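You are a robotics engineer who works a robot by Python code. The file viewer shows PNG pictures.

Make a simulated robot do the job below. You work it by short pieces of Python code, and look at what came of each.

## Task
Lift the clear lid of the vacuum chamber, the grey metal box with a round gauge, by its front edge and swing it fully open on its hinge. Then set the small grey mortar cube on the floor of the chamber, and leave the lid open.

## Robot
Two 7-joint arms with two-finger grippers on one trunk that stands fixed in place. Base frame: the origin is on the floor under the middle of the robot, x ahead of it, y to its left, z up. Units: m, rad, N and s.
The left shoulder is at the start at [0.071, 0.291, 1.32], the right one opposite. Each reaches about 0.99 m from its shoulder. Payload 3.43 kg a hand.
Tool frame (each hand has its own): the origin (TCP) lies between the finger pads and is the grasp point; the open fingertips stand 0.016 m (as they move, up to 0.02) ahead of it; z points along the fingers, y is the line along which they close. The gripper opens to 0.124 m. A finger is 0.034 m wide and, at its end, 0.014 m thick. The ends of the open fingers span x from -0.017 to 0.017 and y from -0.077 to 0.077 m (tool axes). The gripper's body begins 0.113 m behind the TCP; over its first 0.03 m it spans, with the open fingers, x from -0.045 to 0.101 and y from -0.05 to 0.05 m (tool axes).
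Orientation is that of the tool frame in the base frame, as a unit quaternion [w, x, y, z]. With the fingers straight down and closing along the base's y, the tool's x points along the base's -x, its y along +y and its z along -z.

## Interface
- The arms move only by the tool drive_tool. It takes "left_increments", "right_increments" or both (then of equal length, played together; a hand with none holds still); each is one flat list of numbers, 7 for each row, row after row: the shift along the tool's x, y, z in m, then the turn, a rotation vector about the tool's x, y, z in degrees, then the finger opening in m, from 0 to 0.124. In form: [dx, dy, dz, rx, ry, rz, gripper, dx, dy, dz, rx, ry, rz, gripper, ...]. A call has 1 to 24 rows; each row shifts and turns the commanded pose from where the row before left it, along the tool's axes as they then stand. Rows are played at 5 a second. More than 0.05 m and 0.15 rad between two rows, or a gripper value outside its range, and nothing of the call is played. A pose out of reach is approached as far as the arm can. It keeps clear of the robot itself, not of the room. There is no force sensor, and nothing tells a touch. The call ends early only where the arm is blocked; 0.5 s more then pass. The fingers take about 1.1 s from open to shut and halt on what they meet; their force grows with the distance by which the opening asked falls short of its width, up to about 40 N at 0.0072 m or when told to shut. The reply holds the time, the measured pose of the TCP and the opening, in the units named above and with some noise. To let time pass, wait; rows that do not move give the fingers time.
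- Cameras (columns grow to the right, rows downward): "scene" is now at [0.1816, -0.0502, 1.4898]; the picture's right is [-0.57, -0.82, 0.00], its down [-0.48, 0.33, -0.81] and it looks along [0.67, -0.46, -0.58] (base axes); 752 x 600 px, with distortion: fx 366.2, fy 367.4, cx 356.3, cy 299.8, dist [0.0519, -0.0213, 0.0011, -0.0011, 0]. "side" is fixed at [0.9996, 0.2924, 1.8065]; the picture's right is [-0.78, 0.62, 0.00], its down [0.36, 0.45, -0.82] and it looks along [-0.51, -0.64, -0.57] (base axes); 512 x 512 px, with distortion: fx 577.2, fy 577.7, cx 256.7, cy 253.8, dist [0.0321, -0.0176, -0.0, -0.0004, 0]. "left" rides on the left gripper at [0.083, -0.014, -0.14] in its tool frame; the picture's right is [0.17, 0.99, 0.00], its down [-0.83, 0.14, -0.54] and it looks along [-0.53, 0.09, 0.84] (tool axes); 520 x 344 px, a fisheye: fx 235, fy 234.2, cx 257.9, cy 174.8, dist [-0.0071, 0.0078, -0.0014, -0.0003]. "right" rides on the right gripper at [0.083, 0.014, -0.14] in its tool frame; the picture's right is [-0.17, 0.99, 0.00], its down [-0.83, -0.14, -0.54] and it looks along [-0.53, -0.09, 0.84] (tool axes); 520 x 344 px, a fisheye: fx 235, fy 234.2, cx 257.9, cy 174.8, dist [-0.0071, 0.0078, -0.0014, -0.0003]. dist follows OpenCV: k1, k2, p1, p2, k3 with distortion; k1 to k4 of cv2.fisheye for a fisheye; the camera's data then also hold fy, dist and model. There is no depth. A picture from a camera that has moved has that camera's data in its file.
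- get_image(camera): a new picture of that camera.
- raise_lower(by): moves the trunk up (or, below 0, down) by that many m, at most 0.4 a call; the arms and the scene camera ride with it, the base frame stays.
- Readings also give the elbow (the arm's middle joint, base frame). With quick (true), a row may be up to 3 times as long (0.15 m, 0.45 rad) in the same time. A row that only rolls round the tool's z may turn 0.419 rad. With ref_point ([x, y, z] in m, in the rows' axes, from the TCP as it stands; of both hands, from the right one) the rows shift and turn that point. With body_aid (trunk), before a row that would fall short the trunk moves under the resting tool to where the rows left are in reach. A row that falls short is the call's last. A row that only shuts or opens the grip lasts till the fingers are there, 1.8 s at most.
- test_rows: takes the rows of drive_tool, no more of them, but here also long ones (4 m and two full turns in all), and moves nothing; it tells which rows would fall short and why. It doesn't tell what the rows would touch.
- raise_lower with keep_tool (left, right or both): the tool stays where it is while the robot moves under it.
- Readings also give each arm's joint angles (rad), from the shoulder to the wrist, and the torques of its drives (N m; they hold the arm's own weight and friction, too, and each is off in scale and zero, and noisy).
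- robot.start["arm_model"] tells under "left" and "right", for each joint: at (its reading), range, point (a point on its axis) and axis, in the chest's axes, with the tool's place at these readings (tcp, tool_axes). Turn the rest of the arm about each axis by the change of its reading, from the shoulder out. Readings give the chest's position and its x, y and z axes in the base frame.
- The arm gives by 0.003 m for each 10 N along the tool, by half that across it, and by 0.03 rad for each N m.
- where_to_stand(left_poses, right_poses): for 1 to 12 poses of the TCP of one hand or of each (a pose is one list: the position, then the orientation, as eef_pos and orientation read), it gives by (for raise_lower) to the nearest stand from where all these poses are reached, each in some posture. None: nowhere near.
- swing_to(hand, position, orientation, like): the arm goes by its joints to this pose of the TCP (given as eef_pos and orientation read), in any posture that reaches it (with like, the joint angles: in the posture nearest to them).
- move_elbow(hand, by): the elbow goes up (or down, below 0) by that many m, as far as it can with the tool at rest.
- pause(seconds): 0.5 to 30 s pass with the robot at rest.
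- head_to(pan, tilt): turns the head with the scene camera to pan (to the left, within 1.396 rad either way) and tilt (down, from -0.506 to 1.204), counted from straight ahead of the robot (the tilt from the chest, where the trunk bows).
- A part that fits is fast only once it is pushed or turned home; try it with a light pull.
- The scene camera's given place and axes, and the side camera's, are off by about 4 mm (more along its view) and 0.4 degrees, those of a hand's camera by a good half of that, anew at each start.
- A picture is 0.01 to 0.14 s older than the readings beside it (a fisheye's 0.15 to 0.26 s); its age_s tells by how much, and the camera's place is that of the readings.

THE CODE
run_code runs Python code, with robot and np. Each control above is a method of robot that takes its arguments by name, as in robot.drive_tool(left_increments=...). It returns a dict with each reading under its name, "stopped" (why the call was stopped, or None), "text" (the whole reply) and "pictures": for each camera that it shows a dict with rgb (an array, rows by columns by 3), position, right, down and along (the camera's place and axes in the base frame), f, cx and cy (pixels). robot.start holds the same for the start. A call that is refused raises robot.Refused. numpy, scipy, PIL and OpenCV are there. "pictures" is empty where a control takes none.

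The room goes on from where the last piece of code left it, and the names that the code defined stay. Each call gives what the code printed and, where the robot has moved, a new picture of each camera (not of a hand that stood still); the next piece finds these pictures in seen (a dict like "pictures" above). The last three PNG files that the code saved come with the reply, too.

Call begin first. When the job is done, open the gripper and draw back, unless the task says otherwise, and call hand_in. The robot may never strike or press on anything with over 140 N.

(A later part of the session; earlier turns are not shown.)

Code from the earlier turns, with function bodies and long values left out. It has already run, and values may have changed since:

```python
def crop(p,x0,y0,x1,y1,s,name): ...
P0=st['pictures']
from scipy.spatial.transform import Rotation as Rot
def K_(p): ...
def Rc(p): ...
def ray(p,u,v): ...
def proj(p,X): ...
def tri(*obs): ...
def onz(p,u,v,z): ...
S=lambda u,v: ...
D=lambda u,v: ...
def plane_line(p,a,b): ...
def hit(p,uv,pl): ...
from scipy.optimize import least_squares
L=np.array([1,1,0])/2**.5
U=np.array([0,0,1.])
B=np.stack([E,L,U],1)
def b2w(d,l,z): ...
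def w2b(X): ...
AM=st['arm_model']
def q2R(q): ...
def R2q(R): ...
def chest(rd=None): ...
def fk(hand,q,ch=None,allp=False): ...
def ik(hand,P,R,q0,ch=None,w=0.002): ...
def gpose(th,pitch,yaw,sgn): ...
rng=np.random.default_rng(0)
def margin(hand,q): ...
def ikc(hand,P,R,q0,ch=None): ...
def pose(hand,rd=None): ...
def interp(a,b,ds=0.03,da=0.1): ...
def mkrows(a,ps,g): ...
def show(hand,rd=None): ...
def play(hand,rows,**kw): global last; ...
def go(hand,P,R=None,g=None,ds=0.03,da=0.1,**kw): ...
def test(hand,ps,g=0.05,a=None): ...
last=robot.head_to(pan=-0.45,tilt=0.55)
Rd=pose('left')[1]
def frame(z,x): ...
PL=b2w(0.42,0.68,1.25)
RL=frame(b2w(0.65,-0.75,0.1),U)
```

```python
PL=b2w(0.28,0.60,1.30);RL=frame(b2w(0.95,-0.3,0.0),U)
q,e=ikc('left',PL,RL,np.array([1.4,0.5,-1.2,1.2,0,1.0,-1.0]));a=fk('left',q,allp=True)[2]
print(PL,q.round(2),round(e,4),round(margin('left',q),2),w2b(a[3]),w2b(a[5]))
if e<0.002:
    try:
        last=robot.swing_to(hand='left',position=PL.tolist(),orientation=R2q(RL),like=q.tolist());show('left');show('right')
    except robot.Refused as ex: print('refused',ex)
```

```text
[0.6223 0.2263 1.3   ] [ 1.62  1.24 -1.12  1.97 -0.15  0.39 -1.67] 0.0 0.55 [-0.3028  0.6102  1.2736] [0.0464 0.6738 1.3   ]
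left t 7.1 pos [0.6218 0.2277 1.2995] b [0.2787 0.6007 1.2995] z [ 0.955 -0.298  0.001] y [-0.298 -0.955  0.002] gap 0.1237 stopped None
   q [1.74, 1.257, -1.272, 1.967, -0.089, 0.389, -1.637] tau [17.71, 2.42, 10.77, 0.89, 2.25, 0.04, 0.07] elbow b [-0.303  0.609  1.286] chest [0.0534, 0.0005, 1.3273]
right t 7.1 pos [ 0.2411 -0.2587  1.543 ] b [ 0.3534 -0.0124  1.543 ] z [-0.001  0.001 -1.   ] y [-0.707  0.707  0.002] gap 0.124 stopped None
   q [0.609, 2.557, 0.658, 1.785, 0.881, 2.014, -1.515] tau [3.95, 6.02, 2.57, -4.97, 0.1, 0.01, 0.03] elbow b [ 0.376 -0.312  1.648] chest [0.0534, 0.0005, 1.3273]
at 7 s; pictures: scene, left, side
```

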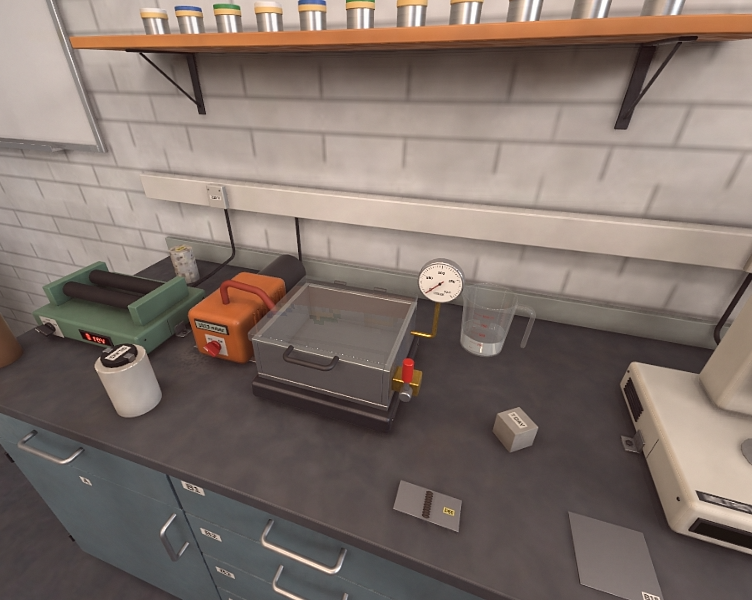

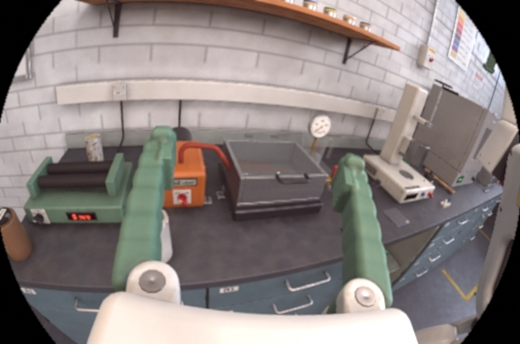

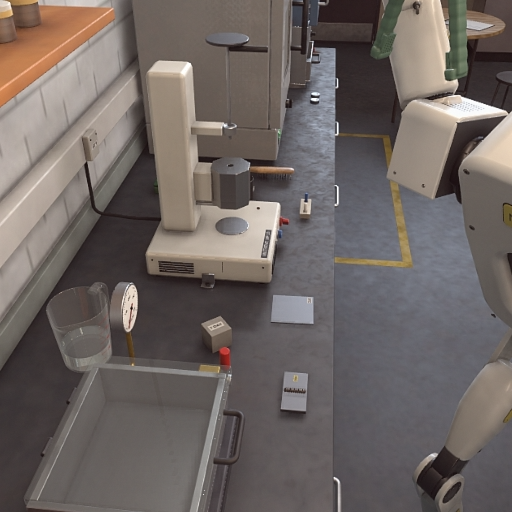

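```python
print('base corner',w2b(onz(P0['side'],272,279,0.905)),w2b(onz(P0['side'],148,273,0.905)))
X,e=tri((P0['side'],231,165),(P0['scene'],739,301));print('head top',w2b(X),e)
X,e=tri((P0['side'],231,226),(P0['scene'],680,385));print('disc',w2b(X),e)
o,d=ray(P0['side'],228,40);t=(w2b(X)[1]-w2b(o)[1])/w2b(d)[1];print('top disc',w2b(o+t*d))
Pg,Rg=gpose(0,15,35,1)
Ppre=Pg-0.08*Rg[:,2]+0.10*U
q,e=ikc('right',Ppre,Rg,np.array([0.6,0,-0.6,1.9,0.9,-0.4,1.2]));print(q,e,w2b(Ppre))
q0=np.array(last['right_joint angles'])
for s in np.linspace(0,1,11):
    p,R,a,_=fk('right',q0+(q-q0)*s,allp=True);print(round(s,1),'tcp',w2b(p).round(2),'wrist',w2b(a[5]).round(2),'elbow',w2b(a[3]).round(2))
```

```text
base corner [ 0.5924 -0.256   0.905 ] [ 0.9143 -0.2455  0.905 ]
head top [ 0.7104 -0.3779  1.1637] [0.0034, 0.0034]
disc [ 0.7173 -0.3881  0.9769] [0.0032, 0.0032]
top disc [ 0.7104 -0.3881  1.4579]
[ 0.7089 -0.3914 -0.6625  2.3553  1.4462 -0.6523  0.413 ] 0.0005844097172543789 [0.5317 0.3031 1.183 ]
0.0 tcp [ 0.35 -0.01  1.54] wrist [ 0.35 -0.01  1.79] elbow [ 0.37 -0.31  1.65]
0.1 tcp [ 0.37 -0.02  1.54] wrist [ 0.47 -0.09  1.75] elbow [ 0.45 -0.37  1.58]
0.2 tcp [ 0.39 -0.03  1.56] wrist [ 0.57 -0.14  1.67] elbow [ 0.5  -0.4   1.48]
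0.3 tcp [ 0.43 -0.05  1.58] wrist [ 0.64 -0.16  1.56] elbow [ 0.54 -0.41  1.37]
0.4 tcp [ 0.5  -0.08  1.59] wrist [ 0.68 -0.16  1.44] elbow [ 0.56 -0.39  1.26]
0.5 tcp [ 0.59 -0.11  1.55] wrist [ 0.67 -0.12  1.33] elbow [ 0.55 -0.35  1.15]
0.6 tcp [ 0.67 -0.11  1.47] wrist [ 0.64 -0.06  1.24] elbow [ 0.51 -0.28  1.06]
0.7 tcp [ 0.73 -0.06  1.36] wrist [0.58 0.01 1.18] elbow [ 0.46 -0.2   0.99]
0.8 tcp [0.73 0.04 1.25] wrist [0.5  0.08 1.16] elbow [ 0.39 -0.12  0.96]
0.9 tcp [0.66 0.17 1.18] wrist [0.42 0.13 1.18] elbow [ 0.3  -0.03  0.96]
1.0 tcp [0.53 0.3  1.18] wrist [0.34 0.16 1.23] elbow [0.22 0.04 0.99]
at 7 s; pictures: none, as the robot has not moved
```

```python
from scipy.optimize import minimize
BOX={'bench':([0.435,-2,0],[1.2,2,0.905]),'mbase':([0.58,-0.53,0.9],[0.93,-0.24,0.99]),'mach':([0.66,-0.45,0.9],[0.93,-0.32,1.47]),
'chamber':([0.585,0.15,0.9],[0.9,0.5,1.09]),'gauge':([0.78,0.1,0.9],[0.98,0.21,1.2]),'shelf':([0.9,-0.2,1.53],[1.2,1.2,1.65]),'wall':([1.1,-2,0],[1.3,2,3]),'cube':([0.66,-0.04,0.9],[0.73,0.03,0.955])}
def boxd(X,b):
    lo,hi=np.array(b[0]),np.array(b[1]);d=np.maximum(lo-X,X-hi)
    return np.linalg.norm(np.maximum(d,0),axis=-1)+np.minimum(d.max(-1),0)
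def spheres(hand,q):
    p,R,a,_=fk(hand,q,allp=True)
    X=[a[3],a[3]*.67+a[5]*.33,a[3]*.33+a[5]*.67,a[5],p-0.15*R[:,2],p-0.14*R[:,2]+0.06*R[:,0],p-0.02*R[:,2],(a[1]+a[3])/2]
    return np.array(X),np.array([.075,.06,.06,.06,.06,.05,.07,.07])
def clear(hand,q):
    X,r_=spheres(hand,q);Xb=X@B
    env=np.min([boxd(Xb,b)-r_ for b in BOX.values()],0)
    slf=np.min([np.linalg.norm(X-np.array(c),axis=1)-r_-rr for c,rr in [((0.11,0,1.52),.13),((0.02,0,1.25),.17),((-0.04,0,1.05),.15)]],0)
    return env,slf[:7]
Pg,Rg=gpose(0,15,35,1)
Ppre=Pg-0.05*Rg[:,2]+0.03*U-0.02*L
qg,e=ikc('right',Ppre,Rg,np.array([0.6,0,-0.6,1.9,0.9,-0.4,1.2]));print(qg,e,w2b(Ppre),clear('right',qg))
qmid=np.array([0.9,0.1,-0.5,2.1,0.6,-0.6,0.9]);print([w2b(x) for x in spheres('right',qmid)[0]])
rg=np.array(AM['right']['range'])
def path(x):
    W=[q0]+list(x.reshape(-1,7))+[qmid]
    return W,[W[i]+(W[i+1]-W[i])*s for i in range(len(W)-1) for s in (.33,.67,1)]
def res(x):
    W,Q=path(x);o=[]
    for q in Q:
        env,slf=clear('right',q);o+=[np.maximum(0,0.13-env)*10,np.maximum(0,0.06-slf)*10]
    o+=[0.15*(W[i+1]-W[i]) for i in range(len(W)-1)]
    return np.concatenate(o)
x0=np.concatenate([q0+(qmid-q0)*s for s in (.25,.5,.75)])
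s=least_squares(res,np.clip(x0,np.tile(rg[:,0]+.11,3),np.tile(rg[:,1]-.11,3)),bounds=(np.tile(rg[:,0]+.1,3),np.tile(rg[:,1]-.1,3)),max_nfev=25)
W,Q=path(s.x)
for q in Q:
    env,slf=clear('right',q);X,_=spheres('right',q);print(q.round(2),round(env.min(),3),round(slf.min(),3),'el',w2b(X[0]).round(2),'wr',w2b(X[3]).round(2),'tcp',w2b(X[6]).round(2))
```

```text
[ 0.5682 -0.1662 -0.6418  2.2558  1.1826 -0.6742  0.8715] 0.00017510597680496875 [0.5554 0.3003 1.1066] (array([ 0.1174,  0.1274,  0.1549,  0.1736,  0.0958,  0.132 , -0.0202,  0.2228]), array([0.0696, 0.1091, 0.1277, 0.1578, 0.2508, 0.2637, 0.3691]))
[array([ 0.4089, -0.0345,  0.9852]), array([0.4285, 0.0425, 1.0671]), array([0.4486, 0.1218, 1.1515]), array([0.4681, 0.1987, 1.2334]), array([0.5325, 0.2624, 1.2622]), array([0.5077, 0.3129, 1.2389]), array([0.6205, 0.3496, 1.3016]), array([ 0.3324, -0.0947,  1.1519])]
[ 0.87  2.44  0.75  1.97  0.73  1.95 -1.38] 0.269 0.057 el [ 0.35 -0.39  1.61] wr [ 0.26 -0.11  1.77] tcp [ 0.28 -0.08  1.55]
[ 1.14  2.32  0.85  2.16  0.58  1.88 -1.24] 0.266 0.062 el [ 0.33 -0.46  1.55] wr [ 0.18 -0.19  1.71] tcp [ 0.22 -0.14  1.5 ]
[ 1.4   2.21  0.94  2.35  0.43  1.81 -1.1 ] 0.26 0.08 el [ 0.33 -0.5   1.48] wr [ 0.12 -0.25  1.62] tcp [ 0.2  -0.17  1.43]
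[ 0.76  1.87  0.77  2.36  0.32  1.61 -0.95] 0.087 0.073 el [ 0.5  -0.42  1.45] wr [ 0.39 -0.14  1.63] tcp [ 0.27 -0.1   1.45]
[ 0.1   1.52  0.6   2.37  0.21  1.4  -0.8 ] 0.039 0.122 el [ 0.55 -0.41  1.31] wr [ 0.57 -0.07  1.4 ] tcp [ 0.35 -0.03  1.39]
[-0.53  1.18  0.43  2.39  0.11  1.2  -0.66] 0.111 0.129 el [ 0.44 -0.48  1.22] wr [ 0.53 -0.14  1.13] tcp [ 0.38 -0.01  1.23]
[ 0.19  1.04 -0.05  2.31  0.19  0.8  -0.47] 0.091 0.217 el [ 0.48 -0.4   1.12] wr [ 0.56 -0.06  1.16] tcp [0.46 0.1  1.29]
[ 0.95  0.88 -0.53  2.24  0.28  0.4  -0.28] 0.042 0.239 el [ 0.56 -0.25  1.11] wr [0.56 0.07 1.25] tcp [0.48 0.21 1.41]
[ 1.68  0.74 -1.01  2.16  0.36  0.01 -0.1 ] 0.129 0.199 el [ 0.63 -0.12  1.23] wr [0.49 0.16 1.4 ] tcp [0.41 0.3  1.55]
[ 1.42  0.53 -0.84  2.14  0.44 -0.19  0.23] 0.123 0.25 el [ 0.59 -0.07  1.14] wr [0.48 0.19 1.35] tcp [0.47 0.33 1.53]
[ 1.16  0.31 -0.67  2.12  0.52 -0.4   0.57] 0.072 0.252 el [ 0.51 -0.04  1.05] wr [0.47 0.2  1.3 ] tcp [0.55 0.35 1.45]
[ 0.9  0.1 -0.5  2.1  0.6 -0.6  0.9] 0.009 0.217 el [ 0.41 -0.03  0.99] wr [0.47 0.2  1.23] tcp [0.62 0.35 1.3 ]
at 7 s; pictures: none, as the robot has not moved
```

```python
ch0=chest()
last=robot.raise_lower(by=0.08);show('right');show('left');print(last['chest axes'],last['trunk travel left (down, up)'])
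for yaw,p0,k in [(35,10,.3),(40,10,.3)]:
    print('yaw',yaw,p0,k)
    q=np.array([0.67,-0.2,-0.5,1.7,0.8,0,1.0])
    for th in range(0,121,15):
        q,e=ikc('right',*gpose(th,p0+th*k,yaw,1),q);a=fk('right',q,allp=True)[2]
        print(th,q.round(2),round(e,4),round(margin('right',q),2),'elbow',w2b(a[3]).round(2),'wrist',w2b(a[5]).round(2))
```

```text
right t 8.7 pos [ 0.1914 -0.2587  1.6478] b [ 0.3183 -0.0476  1.6478] z [ 0.079  0.09  -0.993] y [-0.706  0.708  0.008] gap 0.124 stopped None
   q [0.504, 2.559, 0.649, 1.785, 0.97, 2.011, -1.44] tau [3.27, 5.45, 2.16, -5.17, -0.05, 0.07, -0.06] elbow b [ 0.329 -0.359  1.733] chest [0.0171, 0.001, 1.4153]
left t 8.7 pos [0.6254 0.2265 1.3773] b [0.2821 0.6024 1.3773] z [ 0.954 -0.299  0.001] y [-0.299 -0.954  0.001] gap 0.1237 stopped None
   q [1.251, 1.098, -0.843, 1.831, -0.346, 0.419, -1.78] tau [20.13, 7.06, 11.19, 2.73, 2.3, 0.35, 0.02] elbow b [-0.289  0.587  1.318] chest [0.0171, 0.001, 1.4153]
[[0.9671, 0.0, -0.2544], [0.0, 1.0, -0.0001], [0.2544, 0.0001, 0.9671]] [-0.554, 0.036]
yaw 35 10 0.3
0 [ 0.42 -0.01 -0.58  1.71  0.8  -0.4   1.53] 0.0 0.39 elbow [ 0.28 -0.1   1.04] wrist [0.4  0.21 1.1 ]
15 [ 0.53 -0.   -0.6   1.86  0.92 -0.67  1.4 ] 0.0 0.4 elbow [ 0.31 -0.07  1.05] wrist [0.41 0.21 1.19]
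30 [ 0.71 -0.   -0.57  1.92  1.06 -0.93  1.27] 0.0 0.4 elbow [ 0.35 -0.03  1.08] wrist [0.44 0.21 1.27]
45 [ 0.89 -0.01 -0.46  1.87  1.1  -1.15  1.19] 0.0001 0.36 elbow [0.4  0.01 1.12] wrist [0.49 0.21 1.35]
60 [ 1.03 -0.01 -0.29  1.76  0.91 -1.29  1.29] 0.0 0.4 elbow [0.43 0.03 1.16] wrist [0.56 0.21 1.41]
75 [ 1.16 -0.02 -0.05  1.58  0.51 -1.34  1.5 ] 0.0 0.38 elbow [0.45 0.05 1.2 ] wrist [0.64 0.21 1.45]
90 [ 1.32 -0.01  0.16  1.3   0.25 -1.29  1.61] 0.0 0.39 elbow [0.48 0.07 1.25] wrist [0.72 0.21 1.47]
105 [ 1.51  0.05  0.31  0.9   0.14 -1.15  1.62] 0.0 0.45 elbow [0.52 0.07 1.32] wrist [0.8  0.21 1.47]
120 [ 1.8   0.22  0.31  0.18 -0.   -0.8   1.73] 0.0143 0.15 elbow [0.56 0.02 1.43] wrist [0.87 0.2  1.45]
yaw 40 10 0.3
0 [ 0.37 -0.01 -0.48  1.75  0.6  -0.4   1.56] 0.0 0.4 elbow [ 0.27 -0.12  1.03] wrist [0.41 0.19 1.1 ]
15 [ 0.47 -0.   -0.49  1.91  0.69 -0.68  1.48] 0.0 0.4 elbow [ 0.3  -0.09  1.04] wrist [0.42 0.19 1.19]
30 [ 0.63 -0.   -0.45  1.97  0.77 -0.95  1.42] 0.0 0.4 elbow [ 0.34 -0.05  1.06] wrist [0.46 0.19 1.27]
45 [ 0.8  -0.   -0.33  1.93  0.71 -1.17  1.45] 0.0 0.4 elbow [ 0.38 -0.01  1.1 ] wrist [0.51 0.19 1.34]
60 [ 0.95 -0.02 -0.12  1.82  0.36 -1.3   1.66] 0.0 0.39 elbow [0.42 0.02 1.14] wrist [0.57 0.19 1.4 ]
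75 [ 1.12 -0.02  0.11  1.61 -0.03 -1.33  1.87] 0.0 0.38 elbow [0.45 0.05 1.18] wrist [0.65 0.19 1.44]
90 [ 1.3  -0.    0.28  1.32 -0.11 -1.28  1.84] 0.0 0.4 elbow [0.48 0.06 1.24] wrist [0.73 0.19 1.46]
105 [ 1.48  0.09  0.36  0.92 -0.14 -1.14  1.81] 0.0 0.49 elbow [0.52 0.05 1.31] wrist [0.81 0.19 1.46]
120 [ 1.79  0.23  0.48  0.19 -0.   -0.79  1.59] 0.0132 0.15 elbow [0.57 0.01 1.43] wrist [0.88 0.19 1.44]
at 9 s; pictures: scene, right, left, side
```

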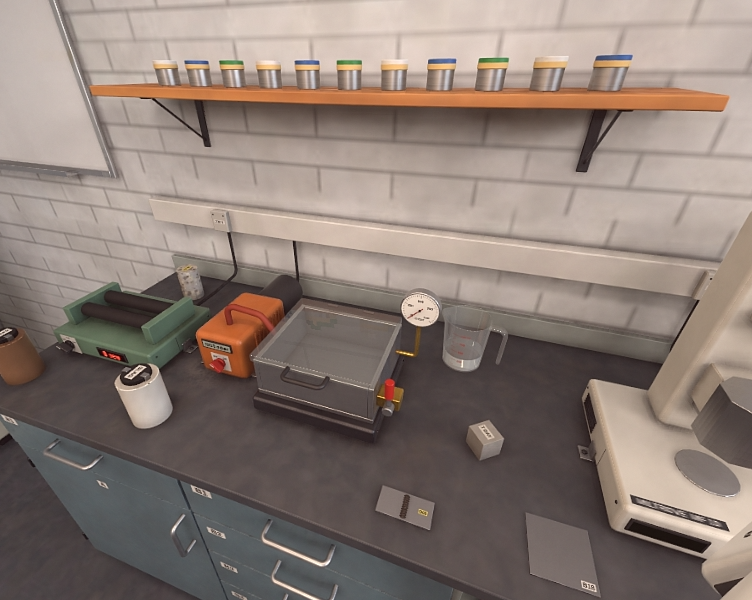

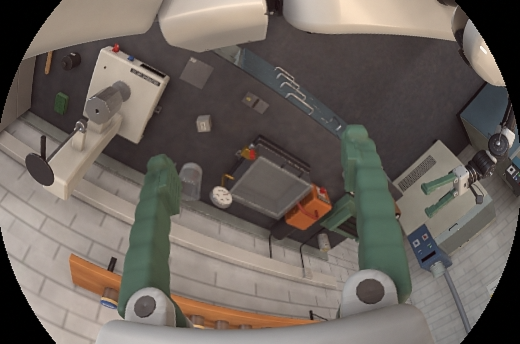

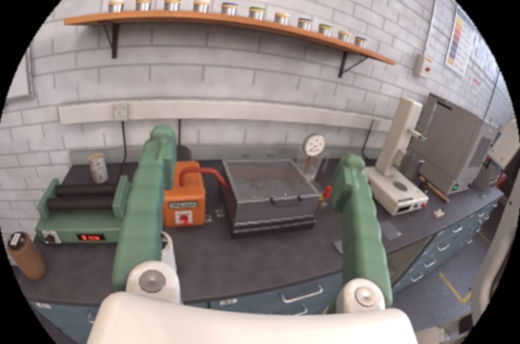

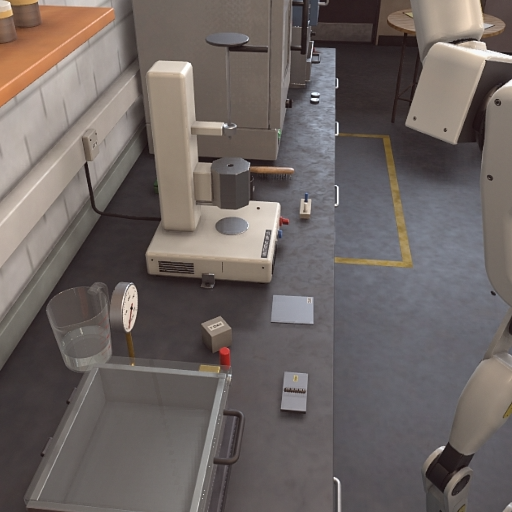

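```python
def clear(hand,q):
    X,r_=spheres(hand,q);Xb=X@B
    env=np.min([boxd(Xb,b)-r_ for b in BOX.values()],0)
    cp,cR=chest()
    cs=[(cp+cR@(ch0[1].T@(np.array(c)-ch0[0])),rr) for c,rr in [((0.11,0,1.52),.13),((0.02,0,1.25),.17),((-0.04,0,1.05),.15)]]
    slf=np.min([np.linalg.norm(X-c,axis=1)-r_-rr for c,rr in cs],0)
    return env,slf[:7]
q0=np.array(last['right_joint angles'])
Pg,Rg=gpose(0,10,35,1)
Ppre=Pg-0.10*Rg[:,2]+0.08*U-0.02*L
qmid,e=ikc('right',Ppre,Rg,np.array([0.4,0,-0.6,1.9,0.9,-0.4,1.2]));print(qmid,e,w2b(Ppre),clear('right',qmid))
x0=np.concatenate([q0+(qmid-q0)*s for s in (.25,.5,.75)])
def res(x):
    W,Q=path(x);o=[]
    for q in Q:
        env,slf=clear('right',q);o+=[np.maximum(0,0.12-env)*8,np.maximum(0,0.06-slf)*8]
    o+=[0.5*(W[i+1]-W[i]) for i in range(len(W)-1)]
    return np.concatenate(o)
s=least_squares(res,np.clip(x0,np.tile(rg[:,0]+.11,3),np.tile(rg[:,1]-.11,3)),bounds=(np.tile(rg[:,0]+.1,3),np.tile(rg[:,1]-.1,3)),max_nfev=25)
W,Q=path(s.x)
for q in Q:
    env,slf=clear('right',q);X,_=spheres('right',q);print(q.round(2),round(env.min(),3),round(slf.min(),3),'el',w2b(X[0]).round(2),'wr',w2b(X[3]).round(2),'tcp',w2b(X[6]).round(2))
```

```text
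[ 0.2845 -0.0412 -0.7293  2.1936  1.0934 -0.5091  1.0732] 4.663908092633695e-05 [0.5143 0.2716 1.1602] (array([0.1648, 0.191 , 0.2172, 0.2288, 0.1524, 0.1878, 0.0434, 0.305 ]), array([0.0619, 0.0684, 0.1   , 0.1406, 0.2317, 0.2442, 0.3483]))
[ 0.48  2.46  0.55  1.99  0.93  1.84 -1.23] 0.308 0.09 el [ 0.36 -0.37  1.72] wr [ 0.35 -0.06  1.82] tcp [ 0.3  -0.05  1.6 ]
[ 0.45  2.36  0.45  2.19  0.89  1.67 -1.02] 0.271 0.074 el [ 0.4  -0.38  1.69] wr [ 0.38 -0.05  1.75] tcp [ 0.27 -0.07  1.55]
[ 0.43  2.27  0.34  2.4   0.85  1.5  -0.81] 0.231 0.058 el [ 0.43 -0.39  1.67] wr [ 0.39 -0.06  1.67] tcp [ 0.24 -0.08  1.51]
[ 0.31  1.88  0.22  2.4   0.83  1.31 -0.6 ] 0.093 0.075 el [ 0.51 -0.42  1.54] wr [ 0.49 -0.09  1.59] tcp [ 0.27 -0.06  1.54]
[ 0.19  1.49  0.09  2.41  0.81  1.11 -0.39] 0.062 0.133 el [ 0.52 -0.43  1.38] wr [ 0.54 -0.1   1.46] tcp [ 0.34 -0.05  1.55]
[ 0.07  1.1  -0.03  2.41  0.79  0.93 -0.18] 0.106 0.216 el [ 0.47 -0.42  1.23] wr [ 0.54 -0.11  1.33] tcp [ 0.42 -0.04  1.51]
[ 0.16  0.94 -0.13  2.41  0.81  0.74  0.02] 0.124 0.258 el [ 0.46 -0.39  1.18] wr [ 0.52 -0.09  1.31] tcp [ 0.47 -0.03  1.52]
[ 0.25  0.77 -0.23  2.41  0.83  0.54  0.24] 0.124 0.284 el [ 0.44 -0.34  1.13] wr [ 0.51 -0.06  1.29] tcp [ 0.51 -0.02  1.51]
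[ 0.34  0.61 -0.32  2.41  0.85  0.36  0.44] 0.114 0.26 el [ 0.42 -0.29  1.09] wr [ 0.49 -0.02  1.29] tcp [0.55 0.01 1.5 ]
[ 0.32  0.4  -0.46  2.34  0.93  0.07  0.65] 0.089 0.219 el [ 0.36 -0.24  1.05] wr [0.45 0.03 1.23] tcp [0.6  0.08 1.39]
[ 0.3   0.17 -0.59  2.26  1.01 -0.22  0.87] 0.101 0.142 el [ 0.3  -0.18  1.03] wr [0.39 0.08 1.2 ] tcp [0.59 0.17 1.26]
[ 0.28 -0.04 -0.73  2.19  1.09 -0.51  1.07] 0.043 0.062 el [ 0.23 -0.13  1.03] wr [0.32 0.13 1.2 ] tcp [0.5  0.26 1.16]
at 9 s; pictures: none, as the robot has not moved
```

```python
def swq(hand,q):
    global last
    p,R=fk(hand,q)
    last=robot.swing_to(hand=hand,position=p.tolist(),orientation=R2q(R),like=[float(x) for x in q]);show(hand)
    return np.abs(np.array(last[hand+'_joint angles'])-q).max()
for q in [W[1],Q[4],W[3],W[4]]:
    try:
        dq=swq('right',q);print('dq',dq)
        if dq>0.5 or last['stopped']: break
    except robot.Refused as ex: print('refused',ex);break
```

```text
refused it found no way there; nothing moved
at 9 s; pictures: scene, side
```

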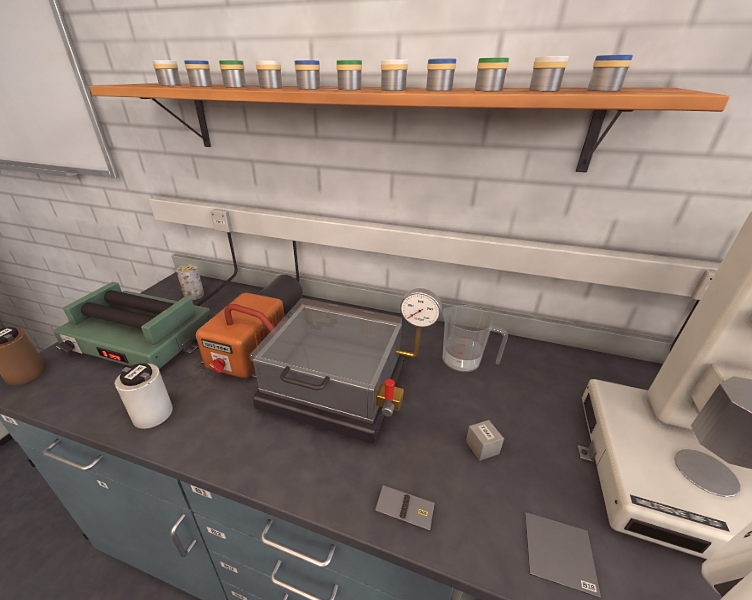

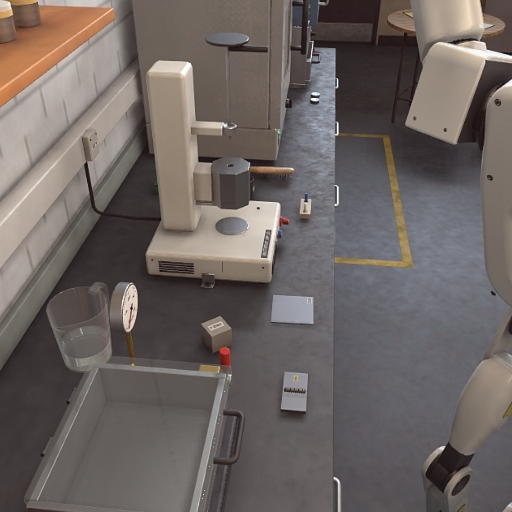

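```python
V=[np.array([0.45,1.9,0.3,2.05,0.85,1.3,-0.7]),np.array([0.35,1.0,-0.15,2.15,0.85,0.5,0.2]),qmid]
WW=[q0]+V
for i in range(3):
  for s_ in (.25,.5,.75,1):
    q=WW[i]+(WW[i+1]-WW[i])*s_
    env,slf=clear('right',q);X,_=spheres('right',q);print(q.round(2),round(env.min(),3),round(slf.min(),3),'el',w2b(X[0]).round(2),'wr',w2b(X[3]).round(2),'tcp',w2b(X[6]).round(2))
```

```text
[ 0.49  2.39  0.56  1.85  0.94  1.83 -1.25] 0.291 0.111 el [ 0.38 -0.38  1.7 ] wr [ 0.38 -0.1   1.86] tcp [ 0.32 -0.05  1.65]
[ 0.48  2.23  0.47  1.92  0.91  1.66 -1.07] 0.229 0.116 el [ 0.42 -0.41  1.66] wr [ 0.45 -0.12  1.82] tcp [ 0.33 -0.05  1.64]
[ 0.46  2.06  0.39  1.98  0.88  1.48 -0.88] 0.167 0.124 el [ 0.46 -0.42  1.61] wr [ 0.51 -0.13  1.76] tcp [ 0.34 -0.04  1.64]
[ 0.45  1.9   0.3   2.05  0.85  1.3  -0.7 ] 0.112 0.139 el [ 0.49 -0.43  1.55] wr [ 0.55 -0.14  1.7 ] tcp [ 0.36 -0.04  1.64]
[ 0.42  1.67  0.19  2.07  0.85  1.1  -0.48] 0.06 0.193 el [ 0.52 -0.43  1.46] wr [ 0.6  -0.15  1.61] tcp [ 0.41 -0.04  1.65]
[ 0.4   1.45  0.08  2.1   0.85  0.9  -0.25] 0.037 0.257 el [ 0.53 -0.42  1.37] wr [ 0.63 -0.14  1.51] tcp [ 0.48 -0.03  1.63]
[ 0.38  1.23 -0.04  2.12  0.85  0.7  -0.03] 0.042 0.325 el [ 0.52 -0.4   1.28] wr [ 0.64 -0.12  1.41] tcp [ 0.55 -0.02  1.6 ]
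[ 0.35  1.   -0.15  2.15  0.85  0.5   0.2 ] 0.074 0.373 el [ 0.49 -0.37  1.2 ] wr [ 0.61 -0.08  1.33] tcp [ 0.61 -0.    1.54]
[ 0.33  0.74 -0.29  2.16  0.91  0.25  0.42] 0.113 0.326 el [ 0.45 -0.32  1.12] wr [ 0.56 -0.03  1.24] tcp [0.66 0.03 1.44]
[ 0.32  0.48 -0.44  2.17  0.97 -0.    0.64] 0.085 0.247 el [ 0.38 -0.26  1.06] wr [0.49 0.02 1.19] tcp [0.66 0.09 1.32]
[ 0.3   0.22 -0.58  2.18  1.03 -0.26  0.85] 0.06 0.158 el [ 0.31 -0.2   1.03] wr [0.4  0.08 1.17] tcp [0.61 0.17 1.22]
[ 0.28 -0.04 -0.73  2.19  1.09 -0.51  1.07] 0.043 0.062 el [ 0.23 -0.13  1.03] wr [0.32 0.13 1.2 ] tcp [0.5  0.26 1.16]
at 9 s; pictures: none, as the robot has not moved
```

```python
for q in V:
    try:
        dq=swq('right',q);print('dq',dq)
        if dq>0.5 or last['stopped']: break
    except robot.Refused as ex: print('refused',ex);break
```

```text
refused it found no way there; nothing moved
at 9 s; pictures: scene, side
```

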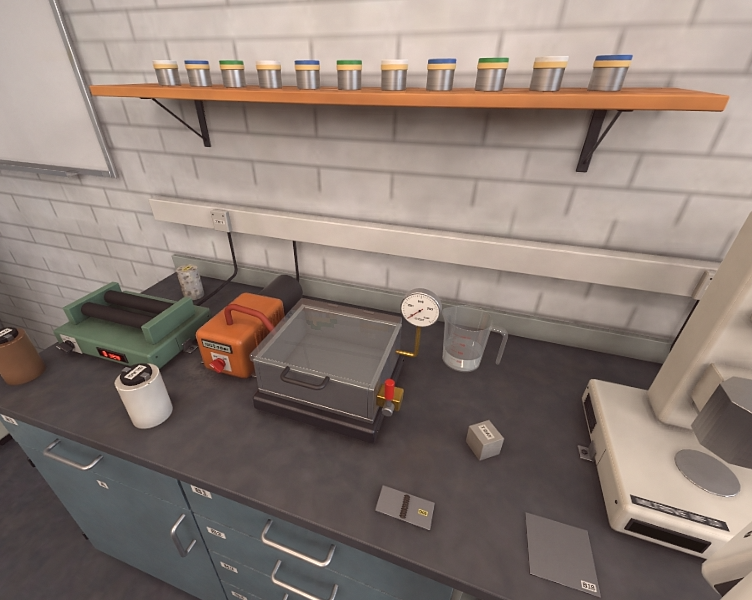

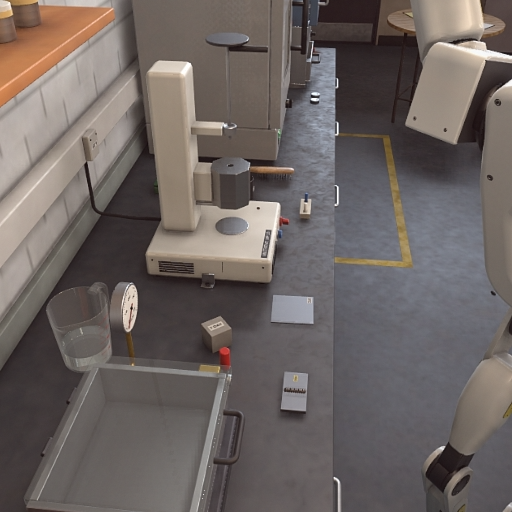

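```python
a=pose('right')
for tgt in [(a[0]+np.array([0.1,0,-0.05]),a[1]),fk('right',V[0]),fk('right',V[1]),(np.array([0.40,-0.26,1.45]),Rot.from_rotvec([0,-0.6,0]).as_matrix()@a[1])]:
    ps=interp(a,tgt,0.04,0.14);print(len(ps));test('right',ps[:24],0.124)
```

```text
3
right hand would fall short: row 1, 2, 3 (row 1: joint 2, 6 at its end (1 is at the shoulder); short by 0.014 m and 0.017 rad; no clear posture reaches the last pose from here; it does with the tool turned by [0.192, 0.192, 0.017] rad about the base axes; with body_aid the robot looks for a place from which the rows are in reach)
12
every row is in reach
21
right hand would fall short: row 1, 2, 3, 4, 5, 6, 7, 8, 9, 10, 11, 12, 13, 14, 15, 16, 17, 18, 19, 20, 21 (row 1: joint 2, 6 at its end (1 is at the shoulder); short by 0.012 m and 0.105 rad; another posture of the arm reaches the last pose; with body_aid the robot looks for a place from which the rows are in reach)
8
right hand would fall short: row 1, 2, 3, 4, 5, 6, 7, 8 (row 1: joint 2, 6 at its end (1 is at the shoulder); short by 0.013 m and 0.035 rad; another posture of the arm reaches the last pose; with body_aid the robot looks for a place from which the rows are in reach)
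at 9 s; pictures: scene, side
```

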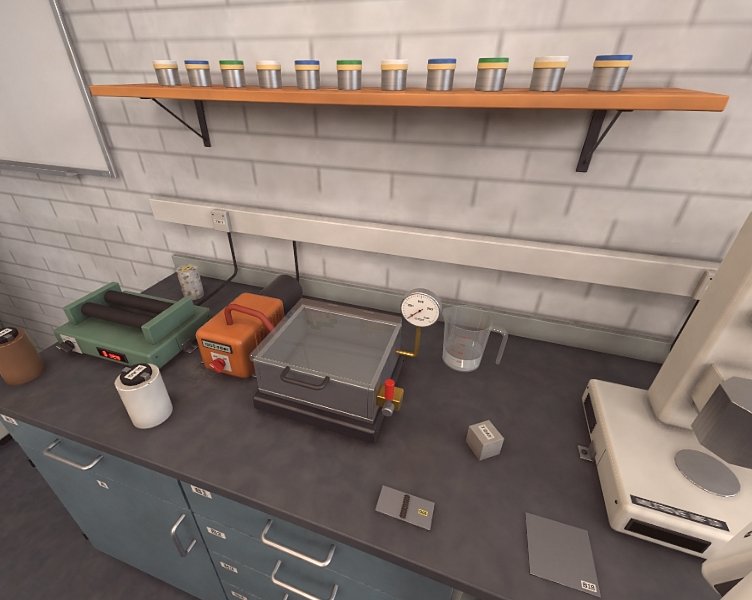

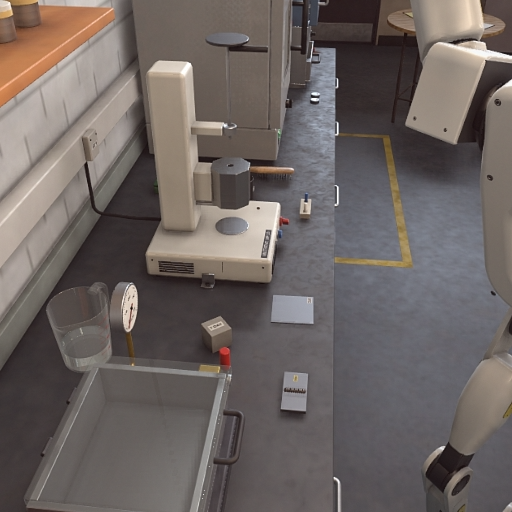

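```python
go('right',*fk('right',V[0]),g=0.06,ds=0.03,da=0.1)
q=np.array(last['right_joint angles']);print(clear('right',q))
```

```text
right t 12.6 pos [ 0.2165 -0.2626  1.6357] b [ 0.3388 -0.0326  1.6357] z [-0.855  0.445 -0.265] y [0.361 0.879 0.312] gap 0.06 stopped None
   q [-0.344, 1.696, 1.4, 2.075, 0.197, 1.34, -0.96] tau [9.19, 12.65, 5.9, -3.17, 0.64, -0.62, -0.08] elbow b [ 0.53  -0.416  1.471] chest [0.0152, -0.0006, 1.4139]
(array([0.0523, 0.0841, 0.1526, 0.2511, 0.2974, 0.3526, 0.3765, 0.2092]), array([0.4433, 0.4332, 0.3875, 0.3651, 0.2725, 0.2651, 0.1379]))
at 13 s; pictures: scene, right, left, side
```

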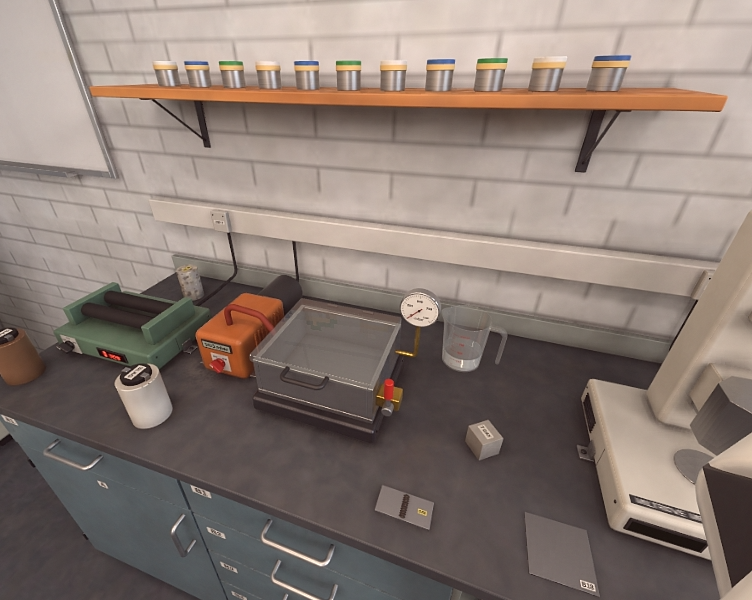

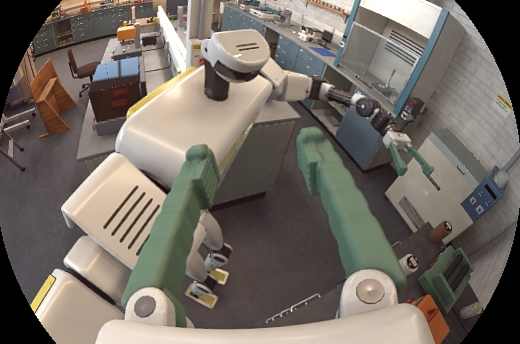

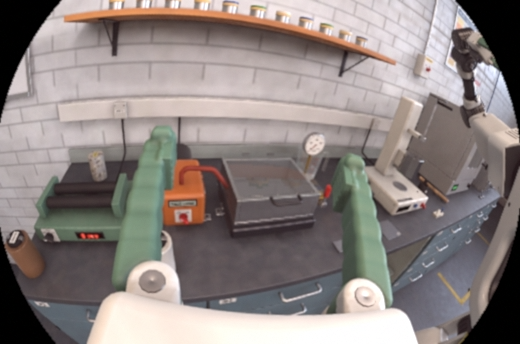

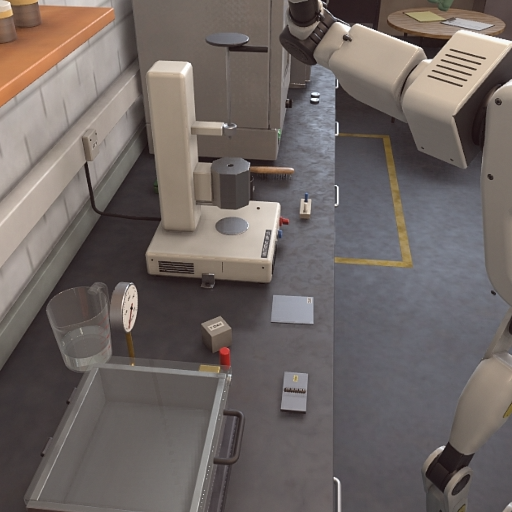

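```python
def chk(hand,qs,n=5):
    WW=[np.array(last[hand+'_joint angles'])]+list(qs);m=9
    for i in range(len(qs)):
        for s_ in np.linspace(0,1,n+1)[1:]:
            q=WW[i]+(WW[i+1]-WW[i])*s_
            env,slf=clear(hand,q);X,_=spheres(hand,q);m=min(m,env.min())
            print(q.round(2),round(env.min(),3),round(slf.min(),3),'el',w2b(X[0]).round(2),'wr',w2b(X[3]).round(2),'tcp',w2b(X[6]).round(2))
    return m
V2=[np.array([0.2,0.85,0.0,2.15,0.7,0.4,0.2]),qmid]
m=chk('right',V2)
if m>0.035:
  for q in V2:
    try:
        dq=swq('right',q);print('dq',dq)
        if dq>0.5 or last['stopped']: break
    except robot.Refused as ex: print('refused',ex);break
```

```text
[-0.24  1.53  1.12  2.09  0.3   1.15 -0.73] 0.058 0.199 el [ 0.52 -0.44  1.41] wr [ 0.6  -0.17  1.63] tcp [ 0.42 -0.04  1.64]
[-0.13  1.36  0.84  2.1   0.4   0.96 -0.5 ] 0.025 0.267 el [ 0.5  -0.45  1.35] wr [ 0.63 -0.19  1.54] tcp [ 0.49 -0.04  1.63]
[-0.02  1.19  0.56  2.12  0.5   0.78 -0.26] 0.025 0.335 el [ 0.48 -0.44  1.28] wr [ 0.65 -0.18  1.44] tcp [ 0.56 -0.05  1.6 ]
[ 0.09  1.02  0.28  2.13  0.6   0.59 -0.03] 0.053 0.39 el [ 0.46 -0.42  1.21] wr [ 0.64 -0.15  1.35] tcp [ 0.61 -0.04  1.55]
[0.2  0.85 0.   2.15 0.7  0.4  0.2 ] 0.105 0.36 el [ 0.45 -0.37  1.15] wr [ 0.61 -0.1   1.28] tcp [ 0.65 -0.01  1.48]
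[ 0.22  0.67 -0.15  2.16  0.78  0.22  0.37] 0.122 0.307 el [ 0.41 -0.33  1.1 ] wr [ 0.56 -0.06  1.22] tcp [0.68 0.02 1.4 ]
[ 0.23  0.49 -0.29  2.17  0.86  0.04  0.55] 0.095 0.25 el [ 0.37 -0.29  1.06] wr [ 0.51 -0.01  1.19] tcp [0.68 0.06 1.32]
[ 0.25  0.32 -0.44  2.18  0.94 -0.15  0.72] 0.047 0.19 el [ 0.33 -0.24  1.04] wr [0.45 0.04 1.17] tcp [0.65 0.11 1.25]
[ 0.27  0.14 -0.58  2.18  1.01 -0.33  0.9 ] 0.03 0.127 el [ 0.28 -0.18  1.03] wr [0.38 0.09 1.17] tcp [0.59 0.18 1.19]
[ 0.28 -0.04 -0.73  2.19  1.09 -0.51  1.07] 0.043 0.062 el [ 0.23 -0.13  1.03] wr [0.32 0.13 1.19] tcp [0.5  0.26 1.16]
at 13 s; pictures: none, as the robot has not moved
```

```python
V2=[np.array([-0.25,1.2,0.45,2.3,0.5,0.75,-0.2]),np.array([0.35,0.45,-0.35,2.25,0.8,0.2,0.55]),np.array([0.36,0.0,-0.7,2.22,1.05,-0.45,1.0])]
m=chk('right',V2,4)
if m>0.04:
  for q in V2:
    try:
        dq=swq('right',q);print('dq',dq)
        if dq>0.5 or last['stopped']: break
    except robot.Refused as ex: print('refused',ex);break
```

```text
[-0.32  1.57  1.16  2.13  0.27  1.19 -0.77] 0.059 0.174 el [ 0.52 -0.43  1.43] wr [ 0.59 -0.14  1.62] tcp [ 0.4  -0.02  1.61]
[-0.3   1.45  0.92  2.19  0.35  1.04 -0.58] 0.054 0.212 el [ 0.51 -0.45  1.38] wr [ 0.61 -0.15  1.53] tcp [ 0.43 -0.01  1.58]
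[-0.27  1.32  0.69  2.24  0.42  0.9  -0.39] 0.055 0.25 el [ 0.49 -0.46  1.33] wr [ 0.61 -0.15  1.45] tcp [ 0.47 -0.    1.55]
[-0.25  1.2   0.45  2.3   0.5   0.75 -0.2 ] 0.073 0.287 el [ 0.46 -0.46  1.28] wr [ 0.59 -0.15  1.36] tcp [0.5 0.  1.5]
[-0.1   1.01  0.25  2.29  0.57  0.61 -0.01] 0.09 0.335 el [ 0.44 -0.44  1.21] wr [ 0.58 -0.14  1.31] tcp [ 0.55 -0.01  1.49]
[0.05 0.82 0.05 2.28 0.65 0.48 0.18] 0.126 0.333 el [ 0.42 -0.4   1.15] wr [ 0.56 -0.11  1.27] tcp [ 0.59 -0.01  1.47]
[ 0.2   0.64 -0.15  2.26  0.73  0.34  0.36] 0.118 0.296 el [ 0.4  -0.33  1.1 ] wr [ 0.53 -0.05  1.24] tcp [0.61 0.02 1.44]
[ 0.35  0.45 -0.35  2.25  0.8   0.2   0.55] 0.089 0.243 el [ 0.39 -0.25  1.06] wr [0.49 0.02 1.23] tcp [0.61 0.07 1.42]
[ 0.35  0.34 -0.44  2.24  0.86  0.04  0.66] 0.086 0.205 el [ 0.36 -0.22  1.05] wr [0.46 0.05 1.22] tcp [0.62 0.11 1.36]
[ 0.36  0.22 -0.52  2.24  0.92 -0.12  0.78] 0.094 0.166 el [ 0.33 -0.18  1.03] wr [0.42 0.08 1.21] tcp [0.61 0.16 1.31]
[ 0.36  0.11 -0.61  2.23  0.99 -0.29  0.89] 0.103 0.127 el [ 0.29 -0.15  1.03] wr [0.38 0.1  1.21] tcp [0.58 0.2  1.26]
[ 0.36  0.   -0.7   2.22  1.05 -0.45  1.  ] 0.076 0.086 el [ 0.26 -0.12  1.03] wr [0.34 0.13 1.22] tcp [0.53 0.25 1.22]
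refused it found no way there; nothing moved
at 13 s; pictures: scene, side
```

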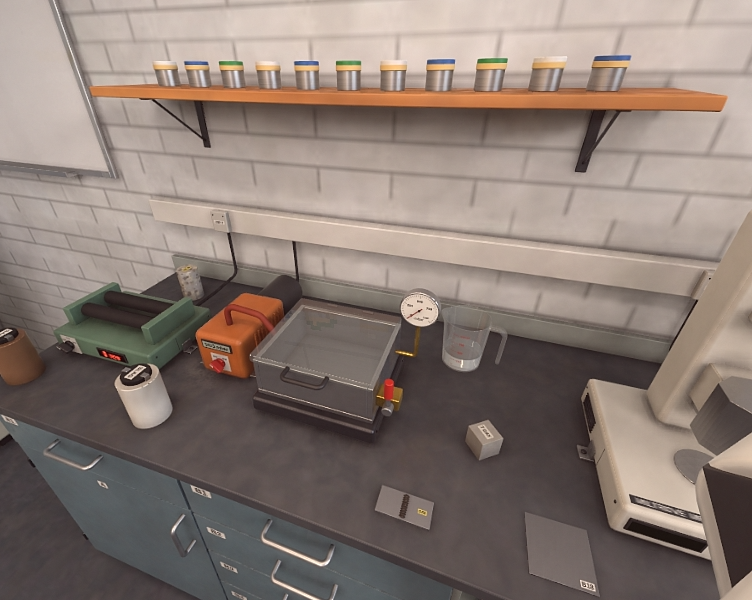

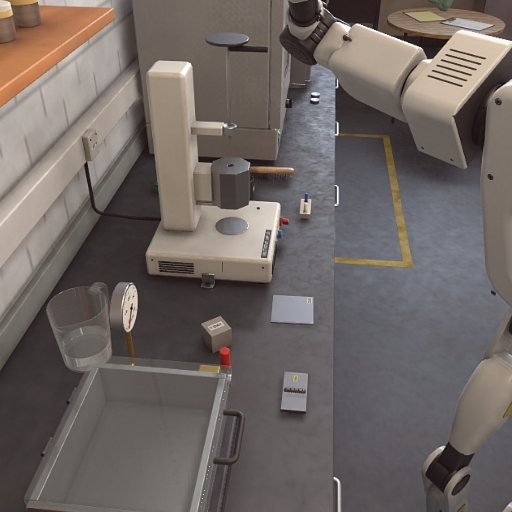

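```python
WW=[np.array(last['right_joint angles'])]+V2
way=[fk('right',WW[i]+(WW[i+1]-WW[i])*s_) for i in range(3) for s_ in (.25,.5,.75,1)]
ps=[];a=pose('right')
for w_ in way: ps+=interp(a,w_,0.049,0.149);a=w_
print(len(ps));test('right',way,0.06)
for w_ in way[:4]:
    ok=go('right',*w_,g=0.06)
    c=clear('right',np.array(last['right_joint angles']));print(c[0].round(3))
    if not ok or c[0].min()<0.03: break
```

```text
37
every row is in reach
right t 14.0 pos [ 0.2613 -0.2751  1.6132] b [ 0.3793 -0.0098  1.6132] z [-0.845  0.535 -0.02 ] y [0.534 0.845 0.029] gap 0.06 stopped None
   q [-0.452, 1.573, 1.285, 2.129, 0.279, 1.194, -0.773] tau [9.46, 12.32, 7.53, -1.77, 0.87, -0.54, -0.08] elbow b [ 0.521 -0.436  1.427] chest [0.0152, -0.0002, 1.4139]
[0.063 0.058 0.091 0.182 0.251 0.301 0.352 0.214]
right t 15.4 pos [ 0.2935 -0.2941  1.5874] b [ 0.4155 -0.0004  1.5874] z [-0.761  0.611  0.217] y [ 0.548  0.786 -0.286] gap 0.06 stopped None
   q [-0.536, 1.459, 1.136, 2.194, 0.401, 1.04, -0.564] tau [8.05, 11.75, 8.21, -0.81, 1.04, -0.54, -0.09] elbow b [ 0.502 -0.455  1.39 ] chest [0.0152, -0.0003, 1.4139]
[0.082 0.064 0.055 0.13  0.215 0.252 0.329 0.223]
right t 16.8 pos [ 0.3313 -0.3189  1.555 ] b [0.4598 0.0088 1.555 ] z [-0.609  0.655  0.447] y [ 0.388  0.737 -0.553] gap 0.06 stopped None
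   q [-0.75, 1.412, 1.04, 2.232, 0.639, 0.894, -0.347] tau [7.31, 8.93, 8.74, 0.41, 1.19, -0.44, -0.01] elbow b [ 0.489 -0.466  1.377] chest [0.016, -0.0004, 1.4122]
[0.097 0.071 0.051 0.116 0.195 0.215 0.305 0.23 ]
right t 18.1 pos [ 0.3585 -0.3344  1.5166] b [0.49   0.017  1.5166] z [-0.387  0.674  0.63 ] y [ 0.078  0.704 -0.706] gap 0.06 stopped None
   q [-0.826, 1.417, 0.787, 2.297, 0.874, 0.721, -0.148] tau [7.32, 7.98, 8.47, 1.82, 1.32, -0.23, -0.08] elbow b [ 0.488 -0.467  1.37 ] chest [0.016, -0.0001, 1.4122]
[0.099 0.08  0.065 0.126 0.2   0.212 0.292 0.231]
at 18 s; pictures: scene, right, side
```

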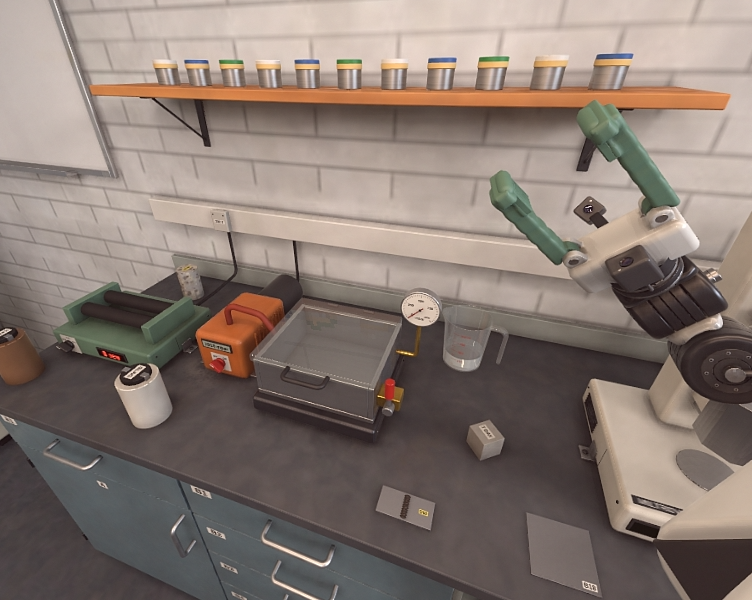

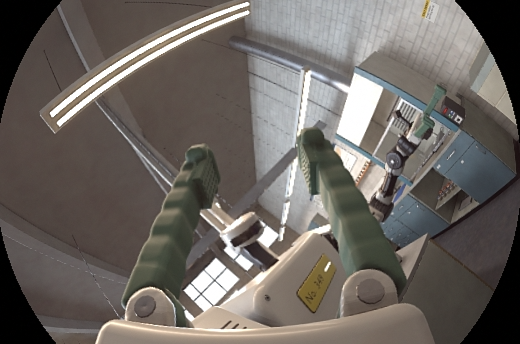

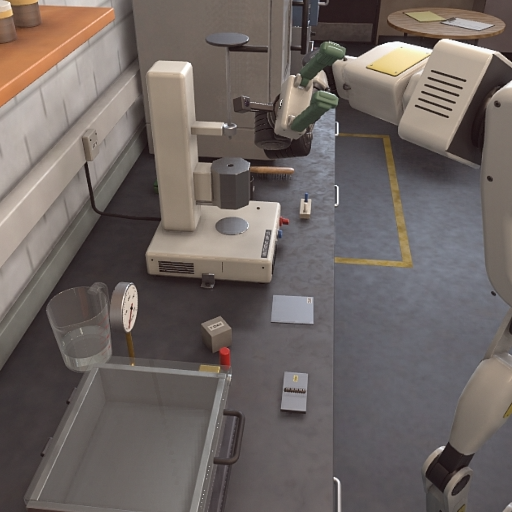

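```python
last=robot.move_elbow(hand='right',by=-0.12);show('right')
for w_ in way[4:]:
    ok=go('right',*w_,g=0.06)
    c=clear('right',np.array(last['right_joint angles']));print(c[0].round(3))
    if not ok or c[0].min()<0.04: break
```

```text
right t 20.0 pos [ 0.3589 -0.3339  1.5164] b [0.4899 0.0177 1.5164] z [-0.392  0.675  0.626] y [ 0.08   0.702 -0.707] gap 0.06 stopped None
   q [-0.147, 1.108, 0.443, 2.299, 0.354, 0.757, -0.216] tau [6.13, 14.75, 8.0, 2.39, 1.33, -0.08, -0.09] elbow b [ 0.45  -0.454  1.252] chest [0.0158, 0.0, 1.4145]
right t 21.2 pos [ 0.3892 -0.3886  1.5082] b [0.55   0.0004 1.5082] z [-0.129  0.581  0.804] y [-0.171  0.785 -0.595] gap 0.06 stopped None
   q [-0.051, 0.922, 0.291, 2.279, 0.445, 0.628, -0.026] tau [7.47, 13.35, 7.01, 3.75, 1.03, 0.01, -0.13] elbow b [ 0.424 -0.43   1.183] chest [0.0154, -0.0001, 1.4146]
[0.161 0.124 0.094 0.134 0.19  0.204 0.258 0.263]
right t 22.7 pos [ 0.4178 -0.4207  1.483 ] b [ 0.5929 -0.0021  1.483 ] z [0.132 0.443 0.887] y [-0.429  0.832 -0.352] gap 0.06 stopped None
   q [0.054, 0.716, 0.145, 2.279, 0.497, 0.485, 0.155] tau [7.29, 11.1, 5.94, 5.01, 0.76, 0.19, -0.07] elbow b [ 0.392 -0.378  1.116] chest [0.0155, 0.0002, 1.4146]
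[0.146 0.154 0.136 0.172 0.206 0.202 0.245 0.281]
right t 24.1 pos [ 0.4575 -0.4227  1.452 ] b [0.6224 0.0246 1.452 ] z [0.367 0.308 0.878] y [-0.649  0.761  0.004] gap 0.06 stopped None
   q [0.18, 0.49, -0.01, 2.265, 0.525, 0.351, 0.337] tau [9.43, 8.46, 4.14, 5.53, 0.31, 0.36, -0.02] elbow b [ 0.363 -0.306  1.068] chest [0.0156, 0.0, 1.4146]
[0.104 0.15  0.182 0.194 0.213 0.164 0.228 0.291]
right t 25.6 pos [ 0.4959 -0.3846  1.4339] b [0.6226 0.0787 1.4339] z [0.54  0.227 0.81 ] y [-0.767  0.529  0.363] gap 0.06 stopped None
   q [0.297, 0.271, -0.169, 2.255, 0.553, 0.232, 0.515] tau [12.47, 4.38, 2.42, 5.7, -0.16, 0.46, -0.09] elbow b [ 0.335 -0.216  1.039] chest [0.0155, 0.0002, 1.4146]
[0.093 0.145 0.205 0.154 0.189 0.16  0.206 0.284]
right t 26.8 pos [ 0.5331 -0.3678  1.3745] b [0.637  0.1169 1.3745] z [0.712 0.286 0.641] y [-0.698  0.385  0.604] gap 0.06 stopped None
   q [0.274, 0.15, -0.218, 2.246, 0.569, 0.061, 0.642] tau [11.02, 1.48, 1.15, 6.13, -0.26, 0.64, -0.08] elbow b [ 0.293 -0.19   1.03 ] chest [0.0155, 0.0001, 1.4146]
[0.113 0.145 0.192 0.145 0.151 0.124 0.156 0.289]
right t 28.2 pos [ 0.5545 -0.3254  1.3228] b [0.6222 0.162  1.3228] z [0.826 0.351 0.441] y [-0.533  0.234  0.813] gap 0.06 stopped None
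   q [0.255, 0.01, -0.304, 2.25, 0.616, -0.098, 0.731] tau [10.95, -0.92, 0.16, 6.52, -0.68, 0.7, -0.03] elbow b [ 0.247 -0.154  1.025] chest [0.0149, -0.0001, 1.4142]
[0.147 0.164 0.196 0.159 0.131 0.122 0.137 0.298]
right t 29.4 pos [ 0.5724 -0.2677  1.266 ] b [0.594  0.2155 1.266 ] z [0.869 0.438 0.229] y [-0.298  0.094  0.95 ] gap 0.06 stopped None
   q [0.23, -0.133, -0.37, 2.227, 0.642, -0.239, 0.834] tau [10.18, -4.02, -1.24, 6.18, -0.87, 0.82, -0.06] elbow b [ 0.204 -0.125  1.031] chest [0.0157, 0.0011, 1.4155]
[0.191 0.194 0.211 0.181 0.127 0.14  0.103 0.314]
right t 30.6 pos [ 0.5692 -0.1997  1.2257] b [0.5437 0.2613 1.2257] z [0.834 0.552 0.021] y [-0.015 -0.017  1.   ] gap 0.06 stopped None
   q [0.264, -0.12, -0.571, 2.232, 0.867, -0.428, 0.969] tau [10.83, -5.14, -0.71, 5.79, -0.88, 0.72, -0.04] elbow b [ 0.206 -0.114  1.032] chest [0.0142, 0.0, 1.4157]
[0.185 0.204 0.229 0.219 0.152 0.183 0.077 0.313]
at 31 s; pictures: scene, right, side
```

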